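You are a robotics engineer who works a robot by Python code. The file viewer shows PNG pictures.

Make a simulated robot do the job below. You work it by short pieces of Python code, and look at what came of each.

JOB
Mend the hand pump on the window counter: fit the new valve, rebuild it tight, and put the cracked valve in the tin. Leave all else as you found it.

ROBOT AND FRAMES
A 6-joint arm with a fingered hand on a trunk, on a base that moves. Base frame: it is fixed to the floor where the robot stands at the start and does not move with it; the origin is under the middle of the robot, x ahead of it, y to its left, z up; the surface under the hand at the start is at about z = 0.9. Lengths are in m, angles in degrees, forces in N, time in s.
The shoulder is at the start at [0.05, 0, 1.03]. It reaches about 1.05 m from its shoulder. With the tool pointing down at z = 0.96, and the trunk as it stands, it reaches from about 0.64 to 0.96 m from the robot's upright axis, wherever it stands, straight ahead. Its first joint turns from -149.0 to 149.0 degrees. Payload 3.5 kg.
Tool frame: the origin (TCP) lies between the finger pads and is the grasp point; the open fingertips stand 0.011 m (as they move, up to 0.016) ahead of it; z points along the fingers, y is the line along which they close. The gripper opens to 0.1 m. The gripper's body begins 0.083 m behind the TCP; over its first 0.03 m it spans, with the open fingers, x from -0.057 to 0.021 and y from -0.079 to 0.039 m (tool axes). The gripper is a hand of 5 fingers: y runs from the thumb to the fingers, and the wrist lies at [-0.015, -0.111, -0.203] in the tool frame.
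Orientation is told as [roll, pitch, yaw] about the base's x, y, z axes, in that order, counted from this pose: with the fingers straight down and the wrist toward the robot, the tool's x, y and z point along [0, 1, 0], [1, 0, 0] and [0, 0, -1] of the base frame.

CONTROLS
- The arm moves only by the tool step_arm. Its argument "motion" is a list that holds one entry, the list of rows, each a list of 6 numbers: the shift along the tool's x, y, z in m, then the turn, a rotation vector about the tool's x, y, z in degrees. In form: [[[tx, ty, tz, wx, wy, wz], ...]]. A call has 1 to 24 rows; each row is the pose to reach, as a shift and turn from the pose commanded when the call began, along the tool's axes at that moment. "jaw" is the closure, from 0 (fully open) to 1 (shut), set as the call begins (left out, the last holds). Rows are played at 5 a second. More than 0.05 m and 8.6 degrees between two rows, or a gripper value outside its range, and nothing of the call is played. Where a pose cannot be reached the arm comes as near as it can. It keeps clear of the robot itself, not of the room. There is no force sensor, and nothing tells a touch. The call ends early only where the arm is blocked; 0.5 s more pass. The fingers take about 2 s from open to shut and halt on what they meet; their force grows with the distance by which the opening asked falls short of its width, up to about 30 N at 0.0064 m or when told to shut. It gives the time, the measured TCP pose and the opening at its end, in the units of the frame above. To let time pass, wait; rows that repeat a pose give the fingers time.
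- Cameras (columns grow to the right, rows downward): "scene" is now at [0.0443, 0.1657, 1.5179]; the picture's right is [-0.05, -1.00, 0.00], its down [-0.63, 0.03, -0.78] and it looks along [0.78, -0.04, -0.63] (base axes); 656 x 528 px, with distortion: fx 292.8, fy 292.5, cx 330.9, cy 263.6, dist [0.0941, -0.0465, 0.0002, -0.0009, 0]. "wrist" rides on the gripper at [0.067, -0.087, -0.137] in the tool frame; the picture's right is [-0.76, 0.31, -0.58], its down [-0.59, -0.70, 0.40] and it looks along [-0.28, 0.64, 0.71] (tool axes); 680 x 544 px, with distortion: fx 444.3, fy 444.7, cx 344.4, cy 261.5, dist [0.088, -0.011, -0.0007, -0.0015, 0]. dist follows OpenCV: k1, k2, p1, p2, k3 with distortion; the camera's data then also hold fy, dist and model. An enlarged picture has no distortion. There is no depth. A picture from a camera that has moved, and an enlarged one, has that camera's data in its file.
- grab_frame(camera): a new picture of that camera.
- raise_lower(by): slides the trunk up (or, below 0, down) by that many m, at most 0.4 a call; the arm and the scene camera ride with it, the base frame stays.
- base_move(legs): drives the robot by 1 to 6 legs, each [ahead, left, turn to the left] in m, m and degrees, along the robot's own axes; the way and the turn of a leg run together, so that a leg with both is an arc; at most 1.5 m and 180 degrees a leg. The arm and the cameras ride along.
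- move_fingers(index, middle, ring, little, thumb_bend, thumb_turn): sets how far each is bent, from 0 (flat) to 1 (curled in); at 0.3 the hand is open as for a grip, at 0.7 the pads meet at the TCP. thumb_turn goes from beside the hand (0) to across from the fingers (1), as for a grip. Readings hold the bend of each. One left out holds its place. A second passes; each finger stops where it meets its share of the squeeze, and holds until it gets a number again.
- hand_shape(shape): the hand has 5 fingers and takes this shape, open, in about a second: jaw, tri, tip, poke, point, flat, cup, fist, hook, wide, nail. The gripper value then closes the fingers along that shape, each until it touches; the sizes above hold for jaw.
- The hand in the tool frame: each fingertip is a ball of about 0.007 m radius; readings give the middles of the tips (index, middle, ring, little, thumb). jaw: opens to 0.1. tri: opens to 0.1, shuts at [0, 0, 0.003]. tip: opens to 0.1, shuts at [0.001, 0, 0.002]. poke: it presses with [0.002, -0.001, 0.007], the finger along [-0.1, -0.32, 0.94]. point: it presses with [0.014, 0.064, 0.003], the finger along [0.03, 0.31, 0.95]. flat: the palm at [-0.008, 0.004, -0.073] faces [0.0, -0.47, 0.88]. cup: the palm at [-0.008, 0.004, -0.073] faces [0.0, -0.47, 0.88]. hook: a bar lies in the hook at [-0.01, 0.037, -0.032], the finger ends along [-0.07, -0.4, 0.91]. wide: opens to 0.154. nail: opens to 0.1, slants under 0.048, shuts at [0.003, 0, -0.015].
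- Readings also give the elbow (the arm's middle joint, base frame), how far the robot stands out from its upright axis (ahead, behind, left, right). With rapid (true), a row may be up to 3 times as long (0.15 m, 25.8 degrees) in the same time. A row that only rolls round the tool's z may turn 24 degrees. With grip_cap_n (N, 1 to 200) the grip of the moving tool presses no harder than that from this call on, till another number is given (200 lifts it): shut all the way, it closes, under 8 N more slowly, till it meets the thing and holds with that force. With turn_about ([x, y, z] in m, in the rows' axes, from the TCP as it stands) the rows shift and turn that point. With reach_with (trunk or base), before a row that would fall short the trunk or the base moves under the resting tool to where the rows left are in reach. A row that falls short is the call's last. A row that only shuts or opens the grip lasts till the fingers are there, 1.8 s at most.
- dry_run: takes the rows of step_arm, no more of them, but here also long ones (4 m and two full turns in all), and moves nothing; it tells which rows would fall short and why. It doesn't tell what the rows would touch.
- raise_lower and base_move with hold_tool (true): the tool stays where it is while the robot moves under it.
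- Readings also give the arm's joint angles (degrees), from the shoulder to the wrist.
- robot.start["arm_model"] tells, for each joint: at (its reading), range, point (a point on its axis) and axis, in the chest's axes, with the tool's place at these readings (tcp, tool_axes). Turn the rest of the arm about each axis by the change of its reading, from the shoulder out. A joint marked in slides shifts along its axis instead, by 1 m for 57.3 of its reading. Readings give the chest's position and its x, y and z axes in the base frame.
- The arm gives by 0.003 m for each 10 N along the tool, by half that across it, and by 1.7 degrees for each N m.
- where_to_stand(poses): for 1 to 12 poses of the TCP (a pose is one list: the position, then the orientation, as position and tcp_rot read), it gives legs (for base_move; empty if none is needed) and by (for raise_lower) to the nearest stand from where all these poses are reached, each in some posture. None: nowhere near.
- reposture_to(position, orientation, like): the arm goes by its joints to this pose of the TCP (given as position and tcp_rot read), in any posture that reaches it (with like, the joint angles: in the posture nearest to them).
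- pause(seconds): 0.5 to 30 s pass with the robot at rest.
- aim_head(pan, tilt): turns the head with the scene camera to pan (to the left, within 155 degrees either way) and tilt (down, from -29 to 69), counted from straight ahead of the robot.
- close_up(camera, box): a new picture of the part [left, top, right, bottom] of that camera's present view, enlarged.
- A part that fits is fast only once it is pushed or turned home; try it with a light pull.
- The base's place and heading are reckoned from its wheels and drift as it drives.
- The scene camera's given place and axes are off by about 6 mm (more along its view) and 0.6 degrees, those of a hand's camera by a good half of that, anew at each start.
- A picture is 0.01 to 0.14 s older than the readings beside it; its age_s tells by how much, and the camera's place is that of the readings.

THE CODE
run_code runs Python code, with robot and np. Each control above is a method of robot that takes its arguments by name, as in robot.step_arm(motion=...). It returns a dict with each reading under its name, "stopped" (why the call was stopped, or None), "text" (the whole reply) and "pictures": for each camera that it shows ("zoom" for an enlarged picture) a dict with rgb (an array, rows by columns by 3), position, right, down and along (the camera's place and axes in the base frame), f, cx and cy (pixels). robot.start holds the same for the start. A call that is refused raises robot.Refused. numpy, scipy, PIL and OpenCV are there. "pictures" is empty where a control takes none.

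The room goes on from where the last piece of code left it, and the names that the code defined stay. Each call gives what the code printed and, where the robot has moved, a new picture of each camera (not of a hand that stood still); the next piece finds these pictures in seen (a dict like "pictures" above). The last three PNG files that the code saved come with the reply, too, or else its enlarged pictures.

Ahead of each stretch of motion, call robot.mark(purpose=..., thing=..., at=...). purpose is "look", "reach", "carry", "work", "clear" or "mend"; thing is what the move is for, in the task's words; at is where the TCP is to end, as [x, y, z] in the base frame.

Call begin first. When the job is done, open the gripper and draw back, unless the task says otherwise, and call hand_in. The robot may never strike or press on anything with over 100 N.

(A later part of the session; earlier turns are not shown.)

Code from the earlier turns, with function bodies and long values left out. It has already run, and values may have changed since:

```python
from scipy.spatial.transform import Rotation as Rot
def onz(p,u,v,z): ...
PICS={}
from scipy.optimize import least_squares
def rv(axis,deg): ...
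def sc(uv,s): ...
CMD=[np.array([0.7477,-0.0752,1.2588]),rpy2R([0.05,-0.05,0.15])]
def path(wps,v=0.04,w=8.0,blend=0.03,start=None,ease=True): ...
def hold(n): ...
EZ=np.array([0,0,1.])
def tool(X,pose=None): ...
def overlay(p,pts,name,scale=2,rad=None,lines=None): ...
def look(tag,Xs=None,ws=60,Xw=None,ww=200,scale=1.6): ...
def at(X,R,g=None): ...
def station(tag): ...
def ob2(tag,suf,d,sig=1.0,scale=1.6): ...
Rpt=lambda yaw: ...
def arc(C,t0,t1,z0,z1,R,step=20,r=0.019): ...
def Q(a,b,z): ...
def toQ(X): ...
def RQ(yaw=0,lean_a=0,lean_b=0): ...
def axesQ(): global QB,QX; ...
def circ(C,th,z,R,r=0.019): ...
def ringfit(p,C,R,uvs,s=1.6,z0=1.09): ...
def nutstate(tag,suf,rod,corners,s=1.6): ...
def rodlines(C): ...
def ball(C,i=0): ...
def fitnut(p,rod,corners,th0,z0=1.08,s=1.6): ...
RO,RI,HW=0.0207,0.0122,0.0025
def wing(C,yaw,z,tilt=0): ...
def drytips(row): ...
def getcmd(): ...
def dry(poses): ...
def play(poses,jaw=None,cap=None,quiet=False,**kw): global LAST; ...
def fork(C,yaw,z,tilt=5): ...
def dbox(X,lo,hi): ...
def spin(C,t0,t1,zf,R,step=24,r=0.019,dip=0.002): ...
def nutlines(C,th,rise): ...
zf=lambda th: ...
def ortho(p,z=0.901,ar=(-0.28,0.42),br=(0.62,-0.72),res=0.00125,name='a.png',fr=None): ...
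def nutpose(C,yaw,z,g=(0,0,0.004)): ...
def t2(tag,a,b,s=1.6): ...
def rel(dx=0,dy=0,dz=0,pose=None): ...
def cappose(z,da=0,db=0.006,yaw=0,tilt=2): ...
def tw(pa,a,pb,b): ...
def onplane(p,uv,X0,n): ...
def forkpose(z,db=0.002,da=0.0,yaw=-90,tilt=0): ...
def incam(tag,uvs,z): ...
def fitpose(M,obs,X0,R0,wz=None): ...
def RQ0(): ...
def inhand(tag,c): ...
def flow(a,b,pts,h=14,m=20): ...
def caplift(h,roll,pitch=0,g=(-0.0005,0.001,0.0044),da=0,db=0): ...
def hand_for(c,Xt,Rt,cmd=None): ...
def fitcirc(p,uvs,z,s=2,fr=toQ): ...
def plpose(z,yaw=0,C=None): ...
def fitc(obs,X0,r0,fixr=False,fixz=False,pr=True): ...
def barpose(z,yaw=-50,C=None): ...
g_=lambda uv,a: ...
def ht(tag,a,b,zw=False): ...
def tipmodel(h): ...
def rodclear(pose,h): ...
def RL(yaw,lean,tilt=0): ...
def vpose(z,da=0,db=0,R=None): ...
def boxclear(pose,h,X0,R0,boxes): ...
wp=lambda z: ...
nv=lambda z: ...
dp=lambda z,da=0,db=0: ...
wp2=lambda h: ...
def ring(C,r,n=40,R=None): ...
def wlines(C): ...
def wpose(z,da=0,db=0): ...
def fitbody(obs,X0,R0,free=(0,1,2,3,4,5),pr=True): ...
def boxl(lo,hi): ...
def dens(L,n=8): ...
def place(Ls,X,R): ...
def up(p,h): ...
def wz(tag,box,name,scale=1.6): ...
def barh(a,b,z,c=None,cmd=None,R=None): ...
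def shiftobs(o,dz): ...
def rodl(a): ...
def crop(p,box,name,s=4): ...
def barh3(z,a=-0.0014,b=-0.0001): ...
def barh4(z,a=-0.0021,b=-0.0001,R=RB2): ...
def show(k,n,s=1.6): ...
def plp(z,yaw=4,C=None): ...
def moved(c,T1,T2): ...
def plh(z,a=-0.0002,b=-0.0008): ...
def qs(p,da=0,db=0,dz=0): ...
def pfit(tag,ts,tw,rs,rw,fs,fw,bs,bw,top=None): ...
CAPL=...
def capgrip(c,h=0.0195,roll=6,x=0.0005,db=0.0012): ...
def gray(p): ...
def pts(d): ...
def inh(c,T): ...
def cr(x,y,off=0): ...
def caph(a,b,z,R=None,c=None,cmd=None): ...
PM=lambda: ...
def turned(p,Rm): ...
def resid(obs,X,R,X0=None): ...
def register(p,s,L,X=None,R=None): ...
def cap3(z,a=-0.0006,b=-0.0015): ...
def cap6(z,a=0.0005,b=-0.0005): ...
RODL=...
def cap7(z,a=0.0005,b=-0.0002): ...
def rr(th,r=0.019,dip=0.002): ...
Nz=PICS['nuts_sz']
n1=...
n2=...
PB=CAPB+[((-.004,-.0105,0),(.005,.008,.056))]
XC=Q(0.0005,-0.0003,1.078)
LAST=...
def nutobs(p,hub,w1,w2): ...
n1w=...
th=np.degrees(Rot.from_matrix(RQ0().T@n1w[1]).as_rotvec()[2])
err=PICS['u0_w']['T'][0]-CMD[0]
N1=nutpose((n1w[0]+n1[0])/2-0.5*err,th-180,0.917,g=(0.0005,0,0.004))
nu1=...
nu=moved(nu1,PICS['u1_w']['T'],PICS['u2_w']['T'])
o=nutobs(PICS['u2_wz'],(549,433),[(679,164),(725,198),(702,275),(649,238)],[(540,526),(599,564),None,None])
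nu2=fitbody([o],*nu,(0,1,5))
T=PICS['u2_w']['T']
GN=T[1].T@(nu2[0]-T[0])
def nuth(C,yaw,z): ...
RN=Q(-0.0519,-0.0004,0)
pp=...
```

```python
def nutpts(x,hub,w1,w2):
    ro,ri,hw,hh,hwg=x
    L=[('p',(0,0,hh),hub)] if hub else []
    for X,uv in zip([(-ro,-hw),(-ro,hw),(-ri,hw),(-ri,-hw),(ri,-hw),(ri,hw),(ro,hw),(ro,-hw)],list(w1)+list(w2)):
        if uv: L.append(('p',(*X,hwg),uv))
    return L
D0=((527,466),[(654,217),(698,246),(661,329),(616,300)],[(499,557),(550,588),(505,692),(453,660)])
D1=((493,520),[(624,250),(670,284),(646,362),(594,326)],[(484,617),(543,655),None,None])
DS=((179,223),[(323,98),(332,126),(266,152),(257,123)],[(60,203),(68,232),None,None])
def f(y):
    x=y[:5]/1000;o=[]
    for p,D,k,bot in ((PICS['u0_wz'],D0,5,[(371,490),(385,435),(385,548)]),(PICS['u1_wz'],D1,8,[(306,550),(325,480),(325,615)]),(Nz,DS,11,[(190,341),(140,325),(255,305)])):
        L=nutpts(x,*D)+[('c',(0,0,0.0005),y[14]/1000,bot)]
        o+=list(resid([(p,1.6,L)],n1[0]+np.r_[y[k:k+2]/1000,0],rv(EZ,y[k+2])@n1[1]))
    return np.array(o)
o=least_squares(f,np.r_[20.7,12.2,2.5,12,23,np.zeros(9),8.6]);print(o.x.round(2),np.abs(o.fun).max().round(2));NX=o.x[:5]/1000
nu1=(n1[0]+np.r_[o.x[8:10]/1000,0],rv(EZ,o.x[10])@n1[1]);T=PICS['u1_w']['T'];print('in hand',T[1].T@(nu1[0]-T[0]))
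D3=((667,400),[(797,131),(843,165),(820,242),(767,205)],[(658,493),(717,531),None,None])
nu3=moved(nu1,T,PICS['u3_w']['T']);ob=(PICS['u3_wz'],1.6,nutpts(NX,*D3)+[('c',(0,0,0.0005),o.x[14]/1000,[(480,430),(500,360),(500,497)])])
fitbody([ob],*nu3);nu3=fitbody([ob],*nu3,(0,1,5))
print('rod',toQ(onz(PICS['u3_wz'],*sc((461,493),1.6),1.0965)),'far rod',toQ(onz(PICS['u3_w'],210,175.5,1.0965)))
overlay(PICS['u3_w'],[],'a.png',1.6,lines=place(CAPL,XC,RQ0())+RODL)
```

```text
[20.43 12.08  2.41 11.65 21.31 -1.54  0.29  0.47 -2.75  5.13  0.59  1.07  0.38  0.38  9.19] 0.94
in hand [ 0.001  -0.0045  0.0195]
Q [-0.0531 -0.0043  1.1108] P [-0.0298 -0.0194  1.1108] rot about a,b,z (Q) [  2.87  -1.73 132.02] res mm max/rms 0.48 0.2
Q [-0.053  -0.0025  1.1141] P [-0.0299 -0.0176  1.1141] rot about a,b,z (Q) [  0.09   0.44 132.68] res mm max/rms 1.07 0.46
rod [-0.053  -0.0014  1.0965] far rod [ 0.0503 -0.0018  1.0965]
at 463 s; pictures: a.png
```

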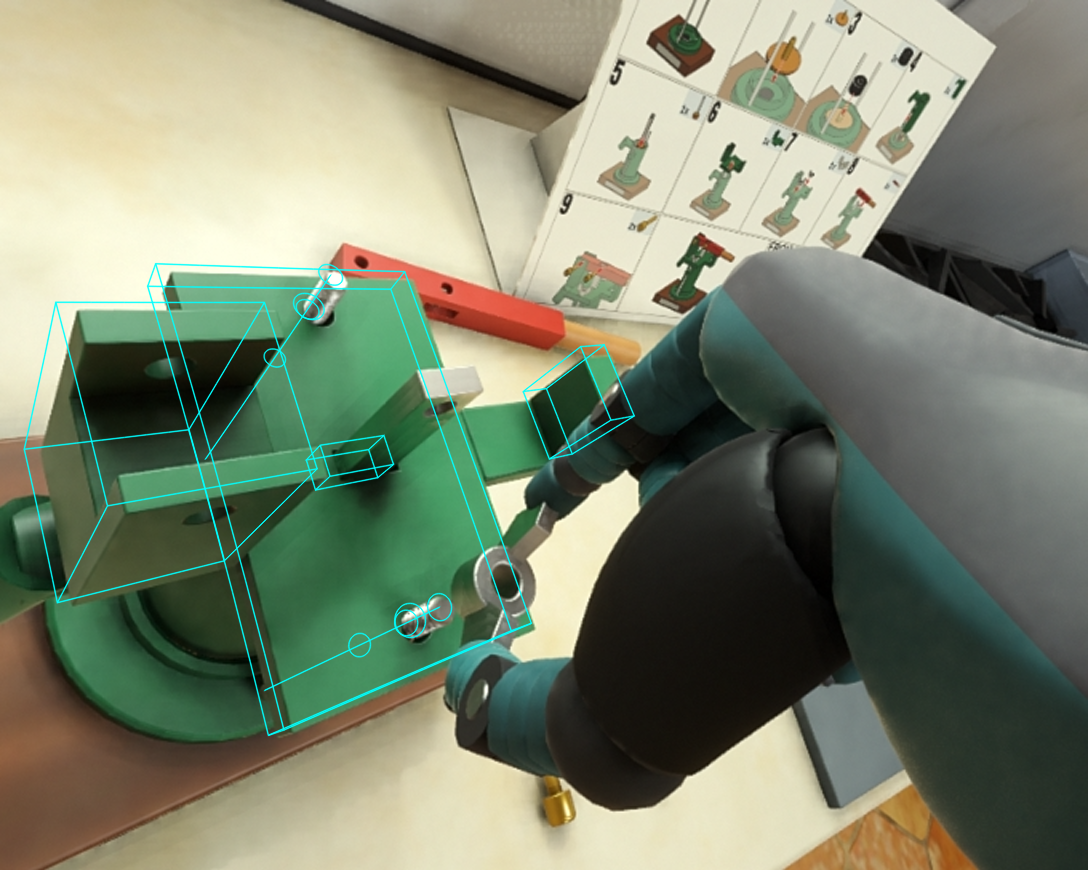

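```python
def nut_in(tag,ref,refT): return moved(ref,refT,PICS[tag+'_w']['T'])
RNw=Q(-0.053,-0.0014,0)
p0=(CMD[0].copy(),CMD[1].copy())
play(path([qs(p0,0.0002,0.0009,-0.0150)],v=0.006))
look('u4',None,0,RN+1.105*EZ,200)
c=nut_in('u4',nu3,PICS['u3_w']['T']);d=toQ(RNw)-toQ(c[0]);print('nut',toQ(c[0]),'miss',d[:2])
overlay(PICS['u4_wz'],[],'b.png',1.6,lines=[ring(RNw+z*EZ,.0035) for z in (1.078,1.0965)]+[ring(c[0],.0042),ring(c[0]+.0117*EZ,.0042)])
```

```text
t 464.4 pump [-0.0267 -0.0194  1.1185] rpy [-0.2, -0.1, -32.9] err mm(pump axes) [-0.1 -0.5  1. ] rot err [-0.2  0.   0.2] gap 0.0341 stopped None
est-cmd mm [-0.5 -0.1  0.7] deg [-0.15  0.03  0.32] scene cam [0.073  0.2779 1.6871]
nut [-0.052  -0.0008  1.0987] miss [-0.001  -0.0006]
at 464 s; pictures: scene, wrist, b.png
```

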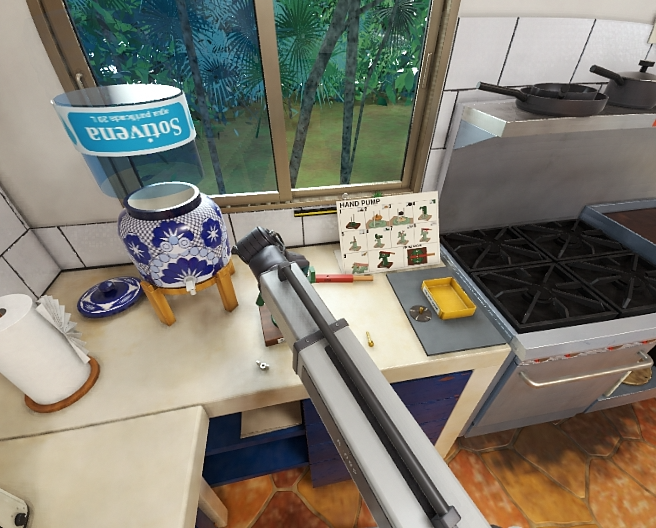

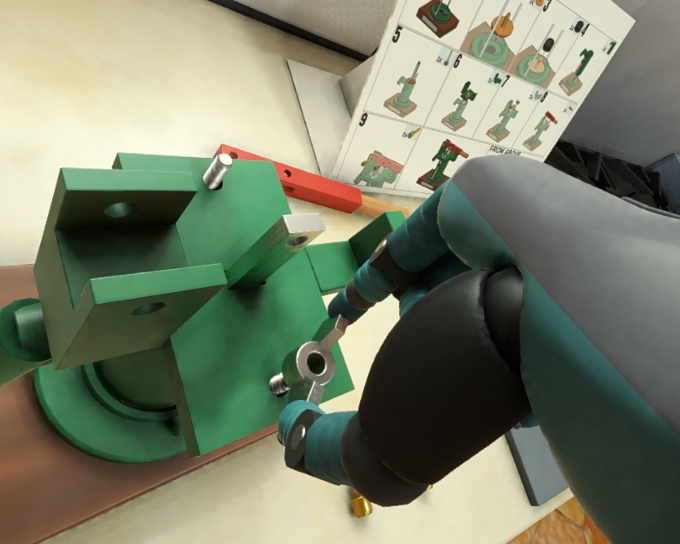

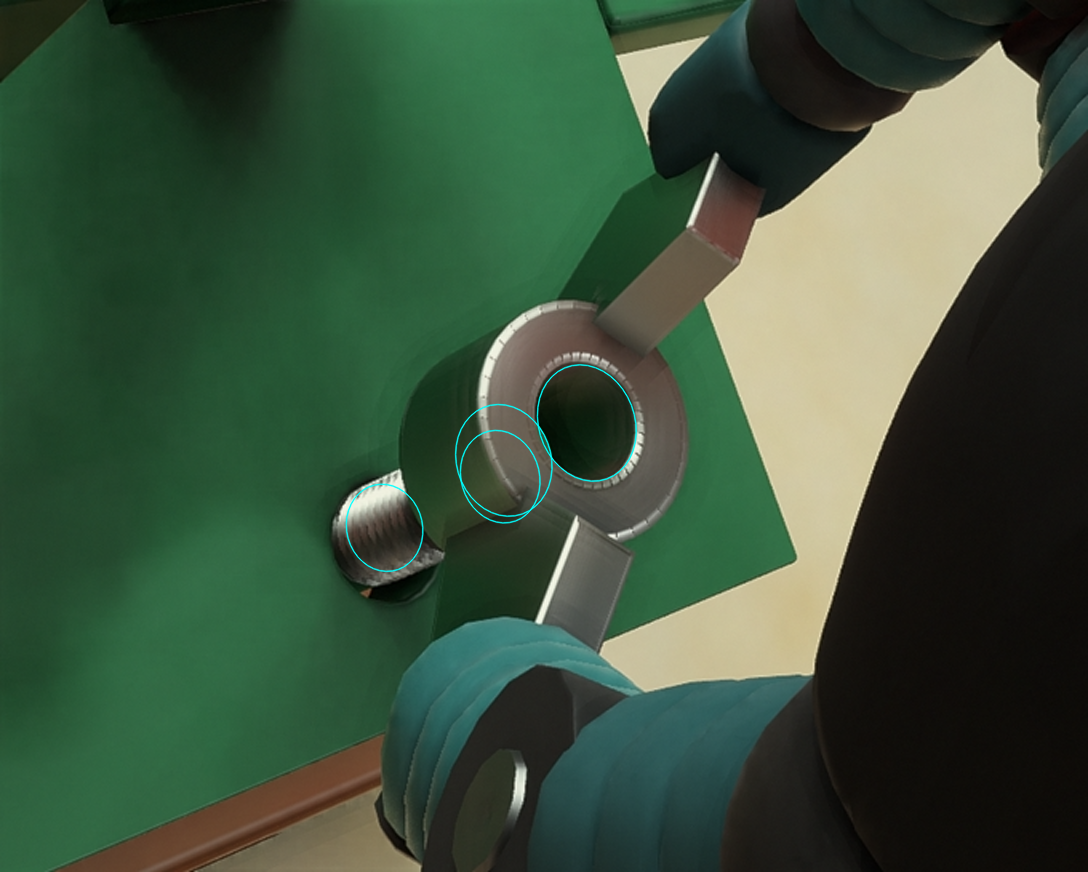

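```python
p0=(CMD[0].copy(),CMD[1].copy())
play([qs(p0,-0.0008,-0.0005,-d) for d in (0.0005,0.002,0.004,0.006,0.008)])
look('u5',None,0,RN+1.10*EZ,200)
c=nut_in('u5',nu3,PICS['u3_w']['T']);print('nut',toQ(c[0]))
```

```text
t 466.0 pump [-0.0286 -0.0198  1.1104] rpy [-0.1, -0.1, -32.9] err mm(pump axes) [-1.4 -0.2  0.9] rot err [-0.1 -0.   0.2] gap 0.0333 stopped None
est-cmd mm [-2.   0.1  0.7] deg [-0.14  0.01  0.29] scene cam [0.0729 0.2779 1.6871]
nut [-0.0543 -0.0008  1.0906]
at 466 s; pictures: scene, wrist, b.png
```

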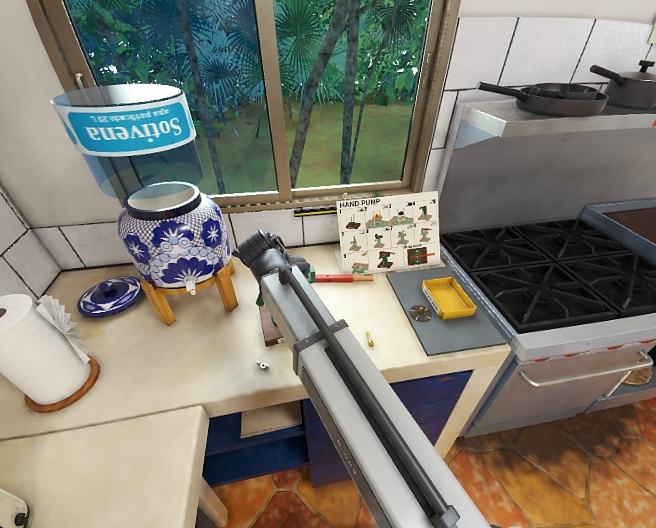

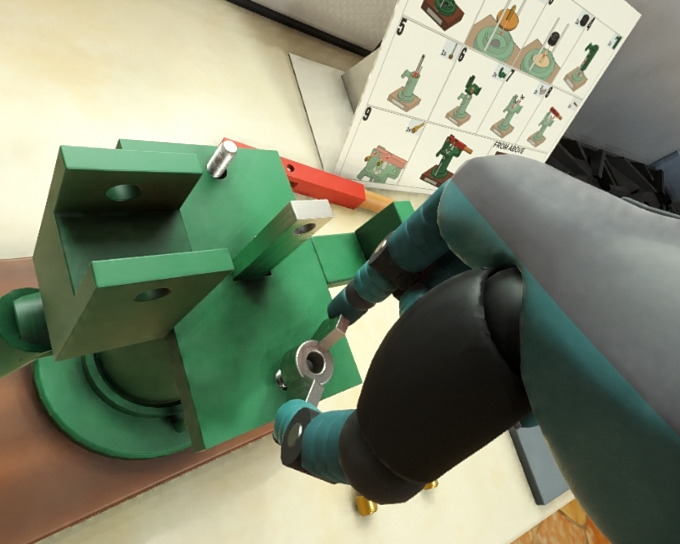

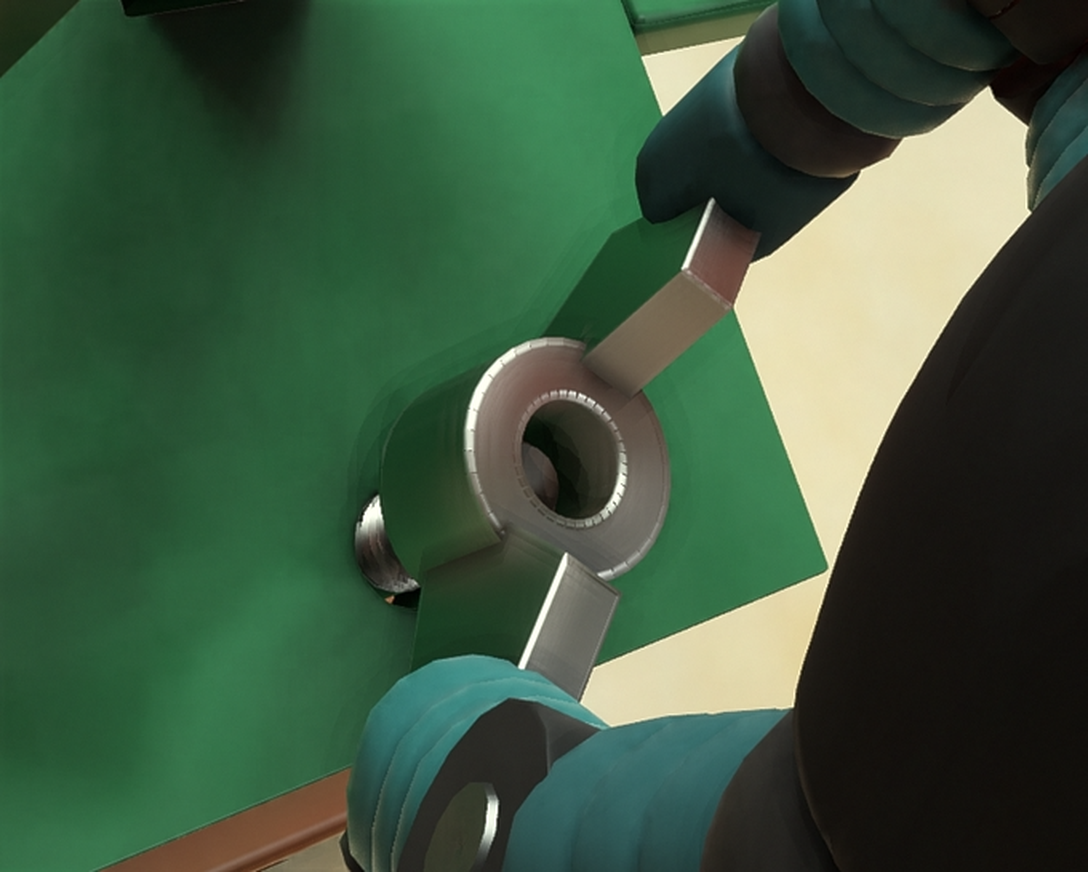

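```python
p0=(CMD[0].copy(),CMD[1].copy())
ps=[qs(p0,0.0012,-0.0002,-d) for d in (0.002,0.0045,0.007,0.0087)]
play(ps)
look('u6',None,0,RN+1.095*EZ,200)
c=nut_in('u6',nu3,PICS['u3_w']['T']);print('nut',toQ(c[0]))
def about(p,C,deg,dz=0): Rm=rv(EZ,deg);C=np.array([C[0],C[1],0]);return (C+Rm@(p[0]-C)+dz*EZ,Rm@p[1])
robot.mark(purpose='work',thing='near wing nut',at=[float(x) for x in CMD[0]])
Cn=RNw-(PICS['u6_w']['T'][0]-CMD[0])*0.5
p0=(CMD[0].copy(),CMD[1].copy())
play([about(p0,Cn,-d,-0.0002*d/45) for d in (4,11,18,26,34,41,45)])
look('u7',RN+1.095*EZ,40,RN+1.095*EZ,200)
```

```text
t 467.2 pump [-0.0264 -0.0191  1.1033] rpy [-0.1, -0.1, -32.9] err mm(pump axes) [-0.4  0.4  2.5] rot err [-0.1 -0.   0.2] gap 0.0332 stopped None
est-cmd mm [-1.6  1.1  2.3] deg [-0.13  0.01  0.3 ] scene cam [0.072  0.2778 1.6873]
nut [-0.0526 -0.0001  1.0836]
t 468.8 pump [-0.03   -0.0202  1.1022] rpy [0.2, -0.1, -77.9] err mm(pump axes) [-1.2  0.9  1.6] rot err [-0.1 -0.2  0.3] gap 0.0347 stopped None
est-cmd mm [-1.7  1.1  2.5] deg [-0.01 -0.18  0.3 ] scene cam [0.0723 0.2781 1.6871]
at 469 s; pictures: scene, wrist, a.png, b.png
```

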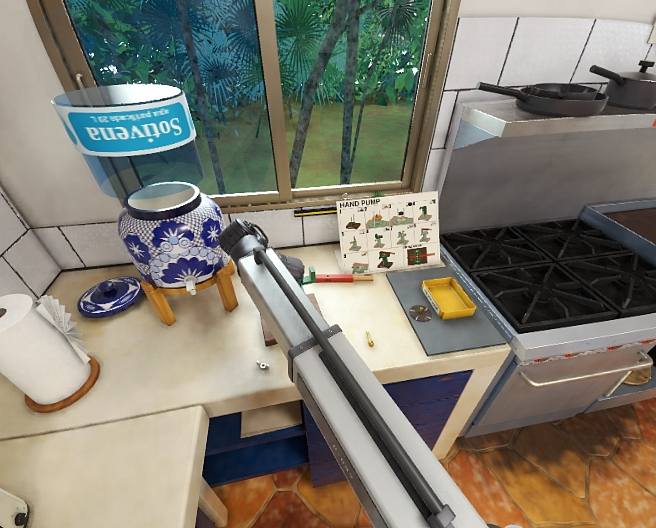

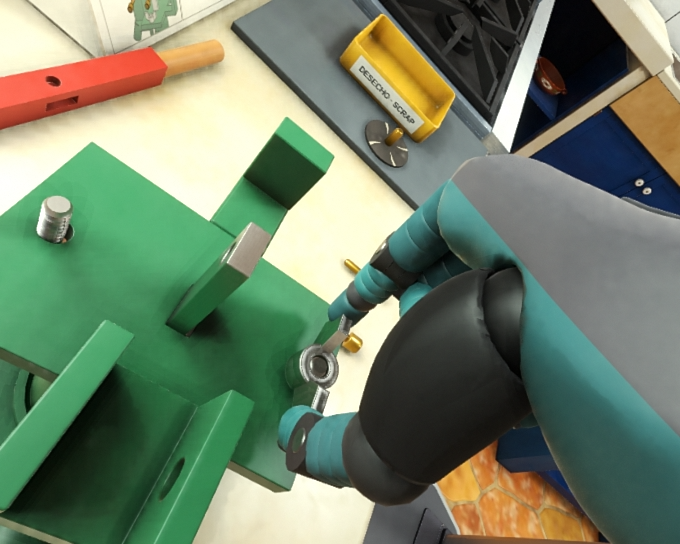

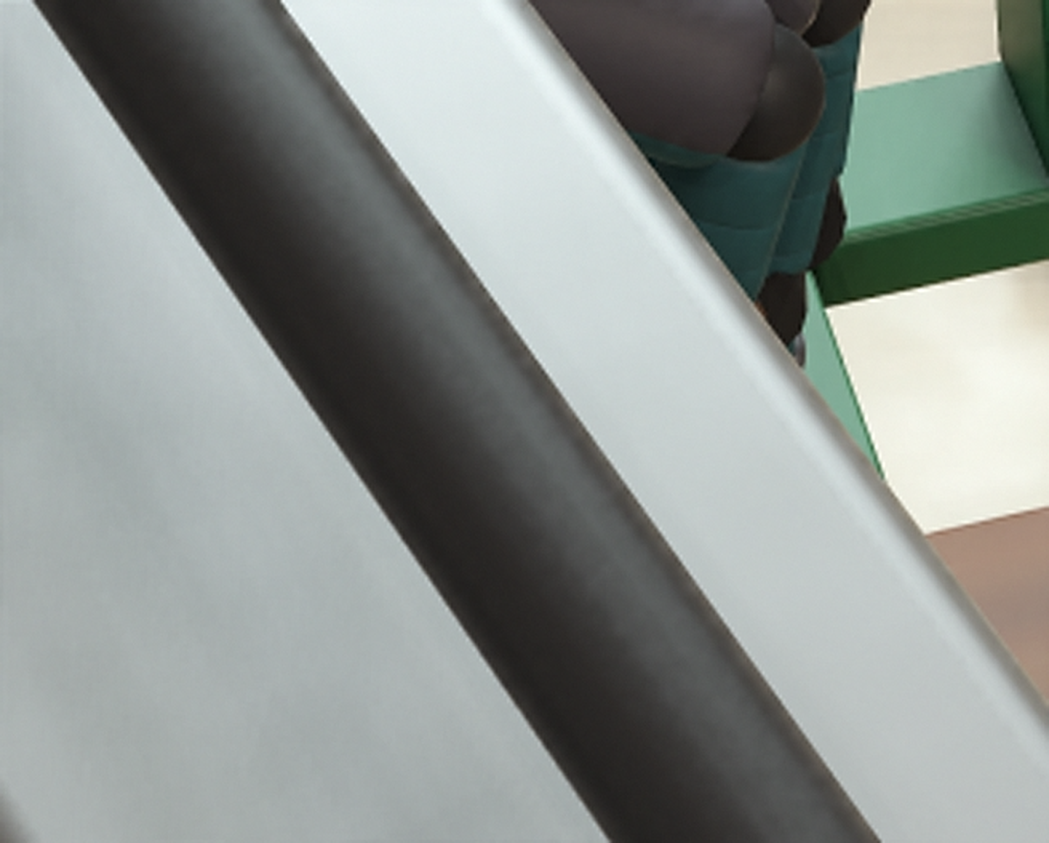

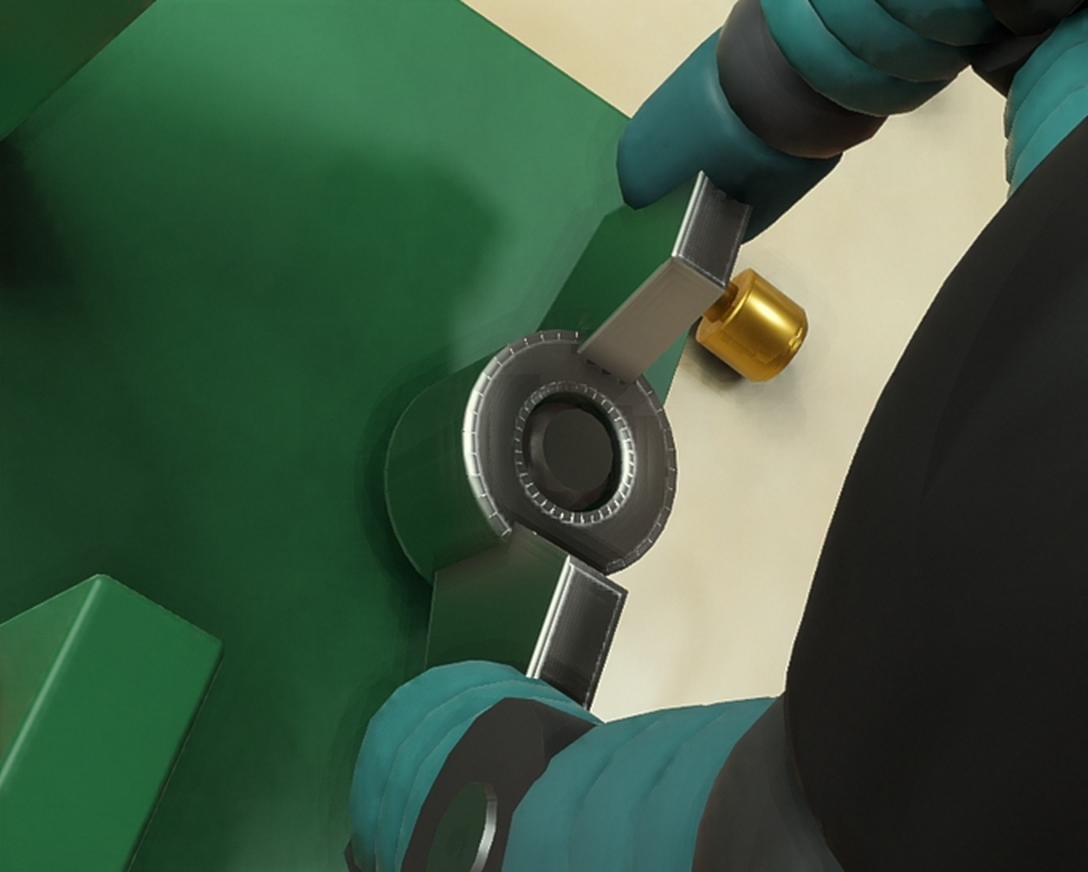

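```python
robot.mark(purpose='clear',thing='near wing nut',at=[float(x) for x in up(CMD,0.035)[0]])
p0=up(CMD,0.002)
play([p0]*4,jaw=0.42)
print(np.array(LAST['fingertips'])[[0,4]])
look('u8',None,0,RN+1.095*EZ,200)
if LAST['finger_gap']>0.05:
    N2=nutpose(n2[0],49.6,0.917)
    robot.mark(purpose='reach',thing='second wing nut',at=[float(x) for x in N2[0]])
    pp=path([qs(p0,-0.003,0,0.03),nutpose(Q(-0.13,0.04,0),-45,1.11),nutpose(Q(-0.155,0.10,0),30,1.0),up(N2,0.028)],v=0.03,w=8.3,blend=[0.012,0.04,0.03])
    print(len(pp),min(boxclear(p,0.037,XC,RQ0(),PB+[((-.018,.04,-.10),(.018,.125,-.015)),((-.07,-.04,-.177),(.07,.04,0)),((-.08,-.11,-.177),(.08,.11,-.149))]) for p in pp[2:]))
    play(pp)
    look('u9',RN+1.095*EZ,30,n2[0]+0.015*EZ,200)
```

```text
t 470.1 pump [-0.0279 -0.0219  1.1035] rpy [0.2, 0.0, -78.2] err mm(pump axes) [ 0.9 -0.8  0.9] rot err [ 0.  -0.2 -0. ] gap 0.0618 stopped None
[[ 0.0002  0.0359  0.0038]
 [-0.0003 -0.0402  0.0031]]
est-cmd mm [0.2 0.  0.4] deg [-0.   -0.16  0.04] scene cam [0.0732 0.278  1.6871]
20 (0.026, 'idx')
t 474.5 pump [-0.1402  0.0851  0.9486] rpy [-0.2, 0.0, 64.6] err mm(pump axes) [ 0.1 -0.5 -0.4] rot err [-0.1 -0.2  0.1] gap 0.0601 stopped None
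est-cmd mm [ 0.2  0.3 -0.4] deg [-0.08 -0.17  0.22] scene cam [0.0728 0.2779 1.6872]
at 475 s; pictures: scene, wrist, a.png, b.png
```

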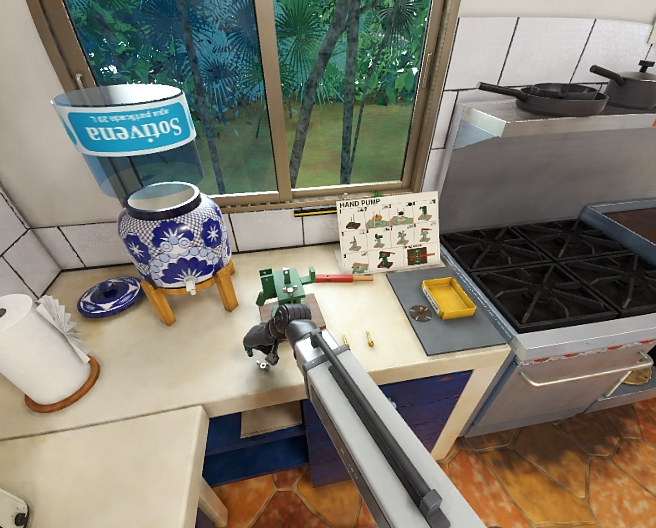

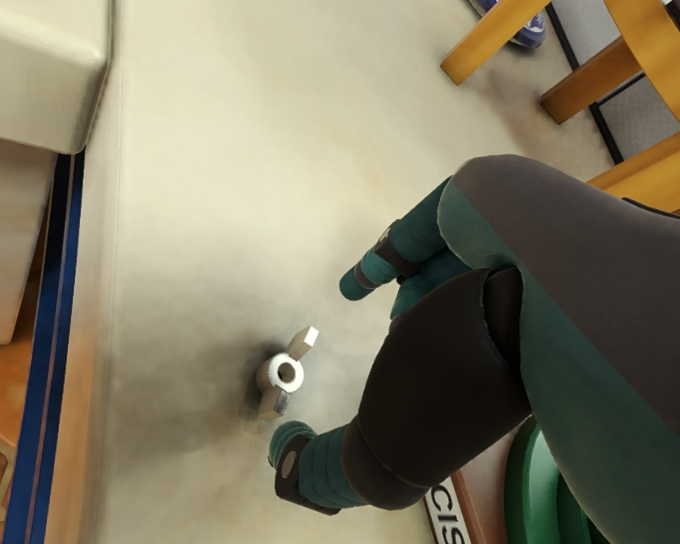

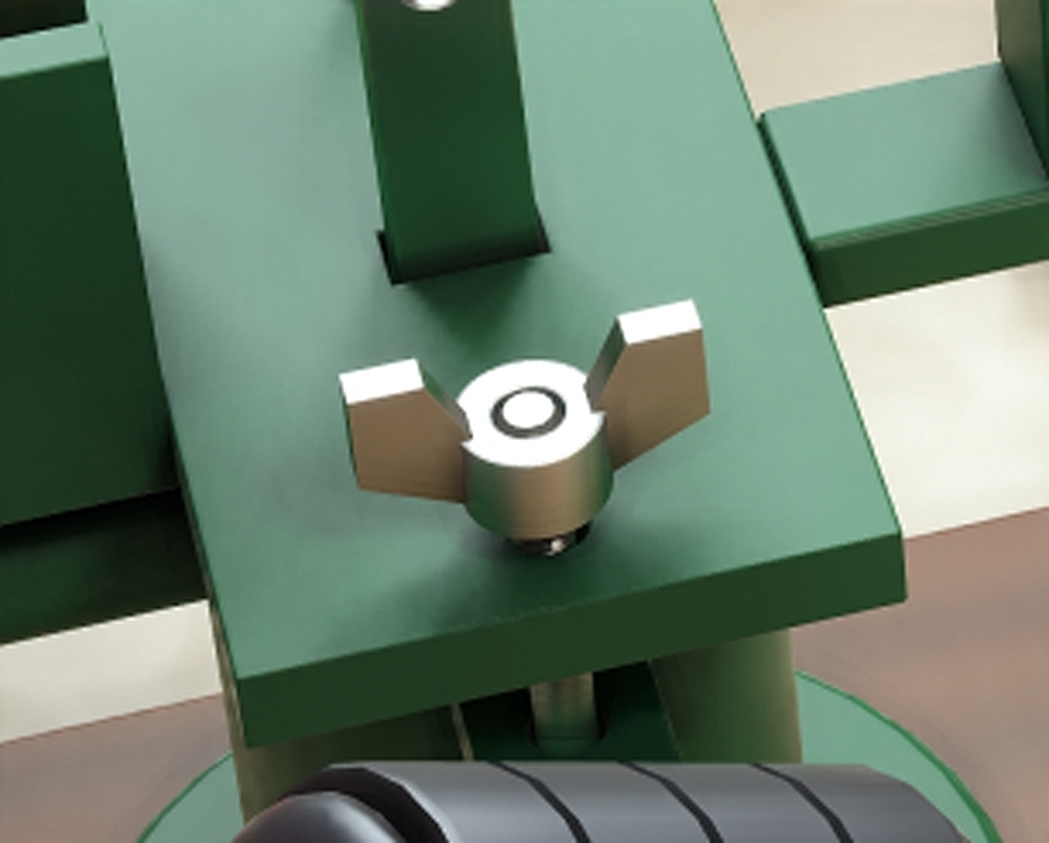

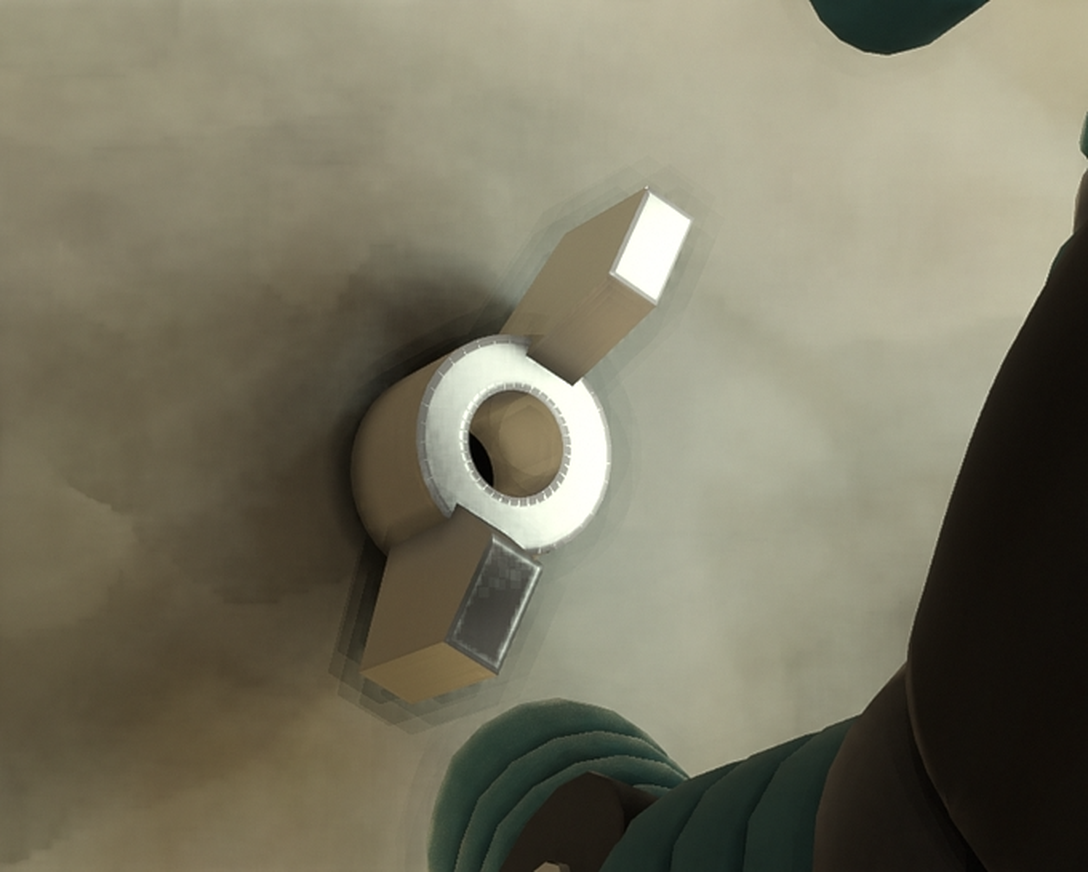

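```python
n2r=(n2[0],rv(EZ,180)@n2[1])
D9=((516,443),[(647,187),(692,220),(656,305),(609,272)],[(492,533),(543,566),(498,675),(445,642)])
n2w=fitbody([(PICS['u9_wz'],1.6,nutpts(NX,*D9))],*n2r,(0,1,5))
fitbody([(PICS['u9_sz'],1.6,nutpts(NX,(528,410),[(693,300),(700,329),(626,344),(617,317)],[(415,359),(422,388),(345,404),(338,376)]))],RN+1.083*EZ,rv(EZ,90)@RQ0(),(0,1,5))
th=np.degrees(Rot.from_matrix(RQ0().T@n2w[1]).as_rotvec()[2])+180
N2=nutpose((2*n2w[0]+n2[0])/3,th,0.917,g=(0.0005,-0.002,0.004))
play(path([N2],v=0.010))
play(hold(7),jaw=1.0,cap=10)
look('v10',n2[0]+0.015*EZ,25,n2[0]+0.015*EZ,200);print(np.array(LAST['fingertips'])[[0,4]],LAST['bend'])
```

```text
Q [-0.1481  0.1154  0.901 ] P [-0.1404  0.0861  0.901 ] rot about a,b,z (Q) [  -0.     -0.   -130.18] res mm max/rms 0.42 0.18
Q [-0.0502 -0.0005  1.083 ] P [-0.0275 -0.0152  1.083 ] rot about a,b,z (Q) [ 0.   0.  89.1] res mm max/rms 0.71 0.3
t 475.8 pump [-0.1397  0.087   0.9206] rpy [-0.1, 0.0, 64.5] err mm(pump axes) [-0.8 -0.4 -0.4] rot err [-0.  -0.1 -0.2] gap 0.0601 stopped None
t 478.4 pump [-0.1396  0.0869  0.9207] rpy [-0.1, 0.0, 64.5] err mm(pump axes) [-0.7 -0.4 -0.3] rot err [-0.  -0.1 -0.2] gap 0.0351 stopped None
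est-cmd mm [-0.  -0.  -0.3] deg [ 0.   -0.05 -0.16] scene cam [0.0727 0.2778 1.6872]
[[ 0.0002  0.0222  0.0043]
 [-0.0003 -0.0304  0.0027]] [0.57, 1.0, 1.0, 1.0, 0.55, 1.0]
at 478 s; pictures: scene, wrist, a.png, b.png
```

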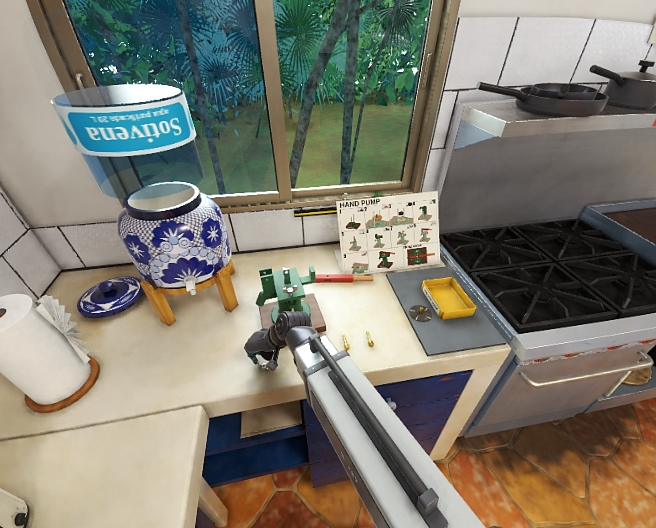

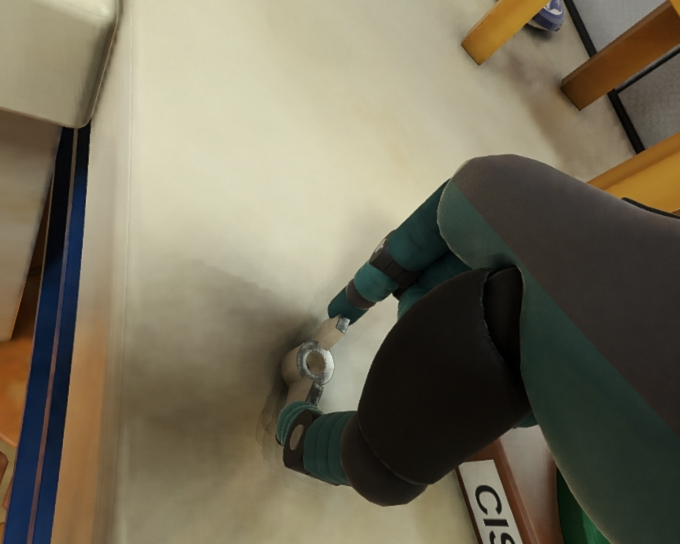

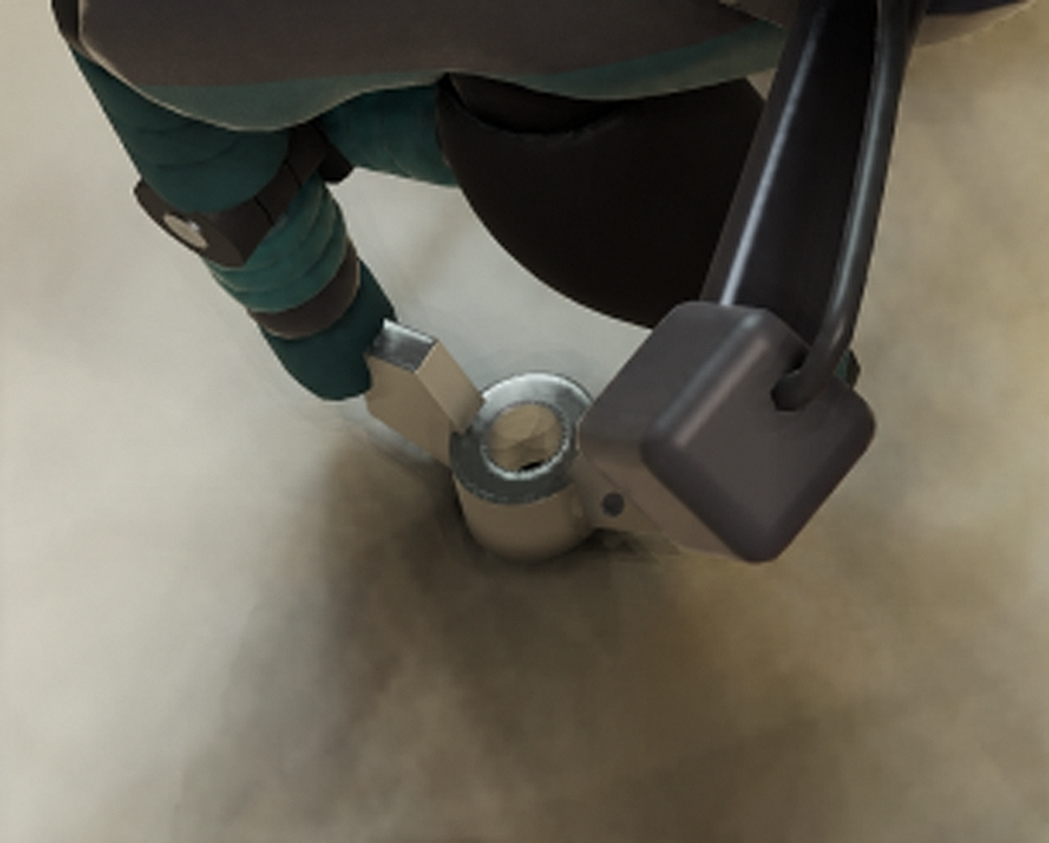

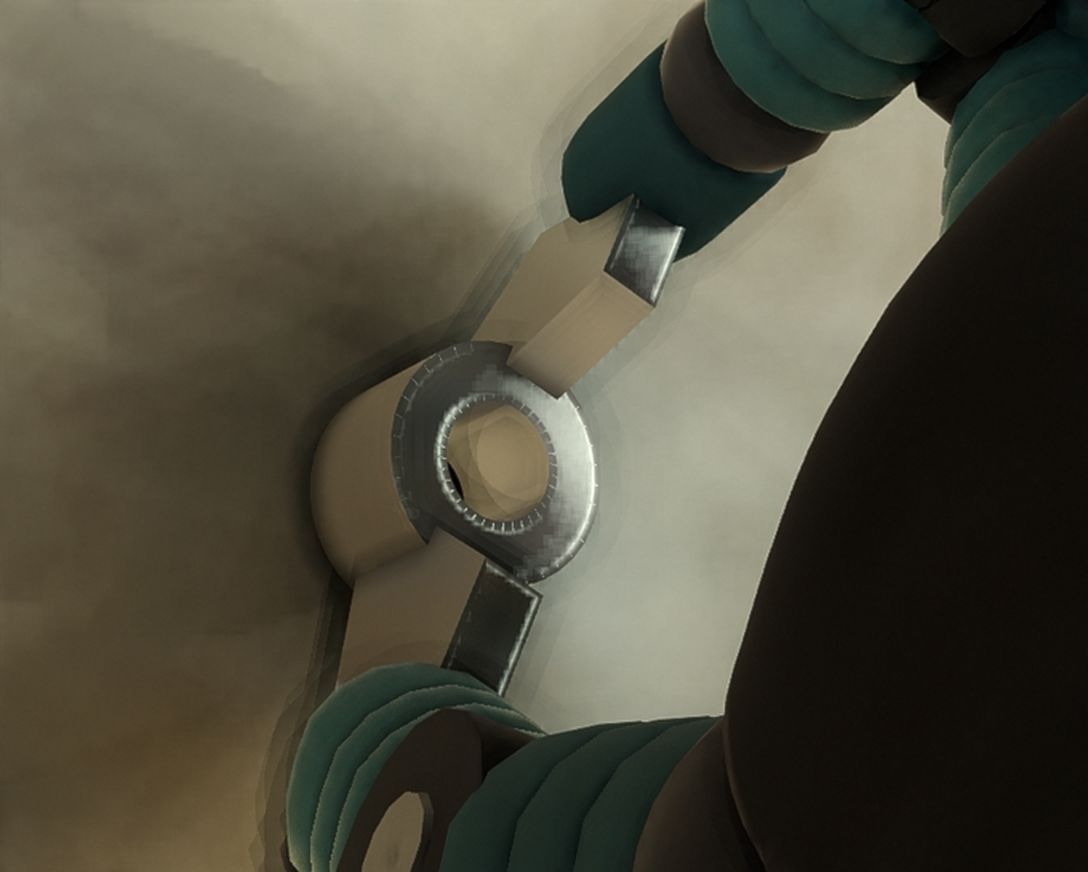

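```python
D10=((497,463),[(635,195),(683,228),(655,306),(603,271)],[(486,559),(542,596),None,None])
nv=fitbody([(PICS['v10_wz'],1.6,nutpts(NX,*D10)+[('c',(0,0,0.0005),0.0092,[(310,490),(330,420),(330,558)])])],*n2w,(0,1,5))
print(toQ(onz(PICS['v10_sz'],*sc((526,437),1.6),0.9127)))
Tv=PICS['v10_w']['T'];GN=Tv[1].T@(nv[0]-Tv[0]);print(GN)
RF=Q(0.0522,-0.0012,0)
robot.mark(purpose='carry',thing='second wing nut',at=[float(x) for x in nuth(RF,60,1.083)[0]])
pp=path([nuth(Q(-0.145,0.11,0),50,0.98),nuth(Q(-0.115,0.06,0),52,1.14),nuth(Q(-0.04,0.01,0),56,1.165),nuth(RF,60,1.16),nuth(RF,60,1.113)],v=0.032,w=6,blend=[0.03,0.04,0.03,0.02])
PB2=PB+[((-.018,.04,-.10),(.018,.125,-.015)),((-.07,-.04,-.177),(.07,.04,0)),((-.058,-.022,0),(-.046,.022,.029))]
for p in pp: print(toQ(tool(GN,p)).round(3),boxclear(p,0.028,XC,RQ0(),PB2))
play(pp)
look('v11',RF+1.11*EZ,30,RF+1.112*EZ,200)
```

```text
Q [-0.1498  0.1145  0.901 ] P [-0.142   0.0849  0.901 ] rot about a,b,z (Q) [  -0.    -0.  -131.2] res mm max/rms 0.82 0.3
[-0.1486  0.1145  0.9127]
[ 0.0013 -0.0037  0.0197]
[-0.149  0.113  0.919] (0.0503, 'palm-')
[-0.147  0.112  0.951] (0.0476, 'palm-')
[-0.144  0.108  0.982] (0.0454, 'palm-')
[-0.139  0.1    1.013] (0.0423, 'lit')
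[-0.133  0.09   1.043] (0.0422, 'lit')
[-0.128  0.081  1.073] (0.0517, 'lit')
[-0.122  0.072  1.103] (0.0571, 'lit')
[-0.111  0.06   1.13 ] (0.0665, 'ring')
[-0.09   0.043  1.148] (0.0519, 'idx')
[-0.064  0.026  1.157] (0.0388, 'idx')
[-0.036  0.012  1.163] (0.036, 'idx')
[-0.005  0.006  1.163] (0.0369, 'idx')
[0.027 0.002 1.161] (0.038, 'th')
[ 0.052 -0.001  1.147] (0.0392, 'th')
[ 0.052 -0.001  1.124] (0.0301, 'th')
[ 0.052 -0.001  1.113] (0.0277, 'th')
t 482.0 pump [0.0777 0.002  1.1339] rpy [0.3, -0.1, 74.8] err mm(pump axes) [1.  0.8 1.2] rot err [ 0.2  0.3 -0. ] gap 0.0348 stopped None
est-cmd mm [1.8 0.2 1.2] deg [ 0.17  0.24 -0.08] scene cam [0.0737 0.2776 1.6872]
at 482 s; pictures: scene, wrist, a.png, b.png
```

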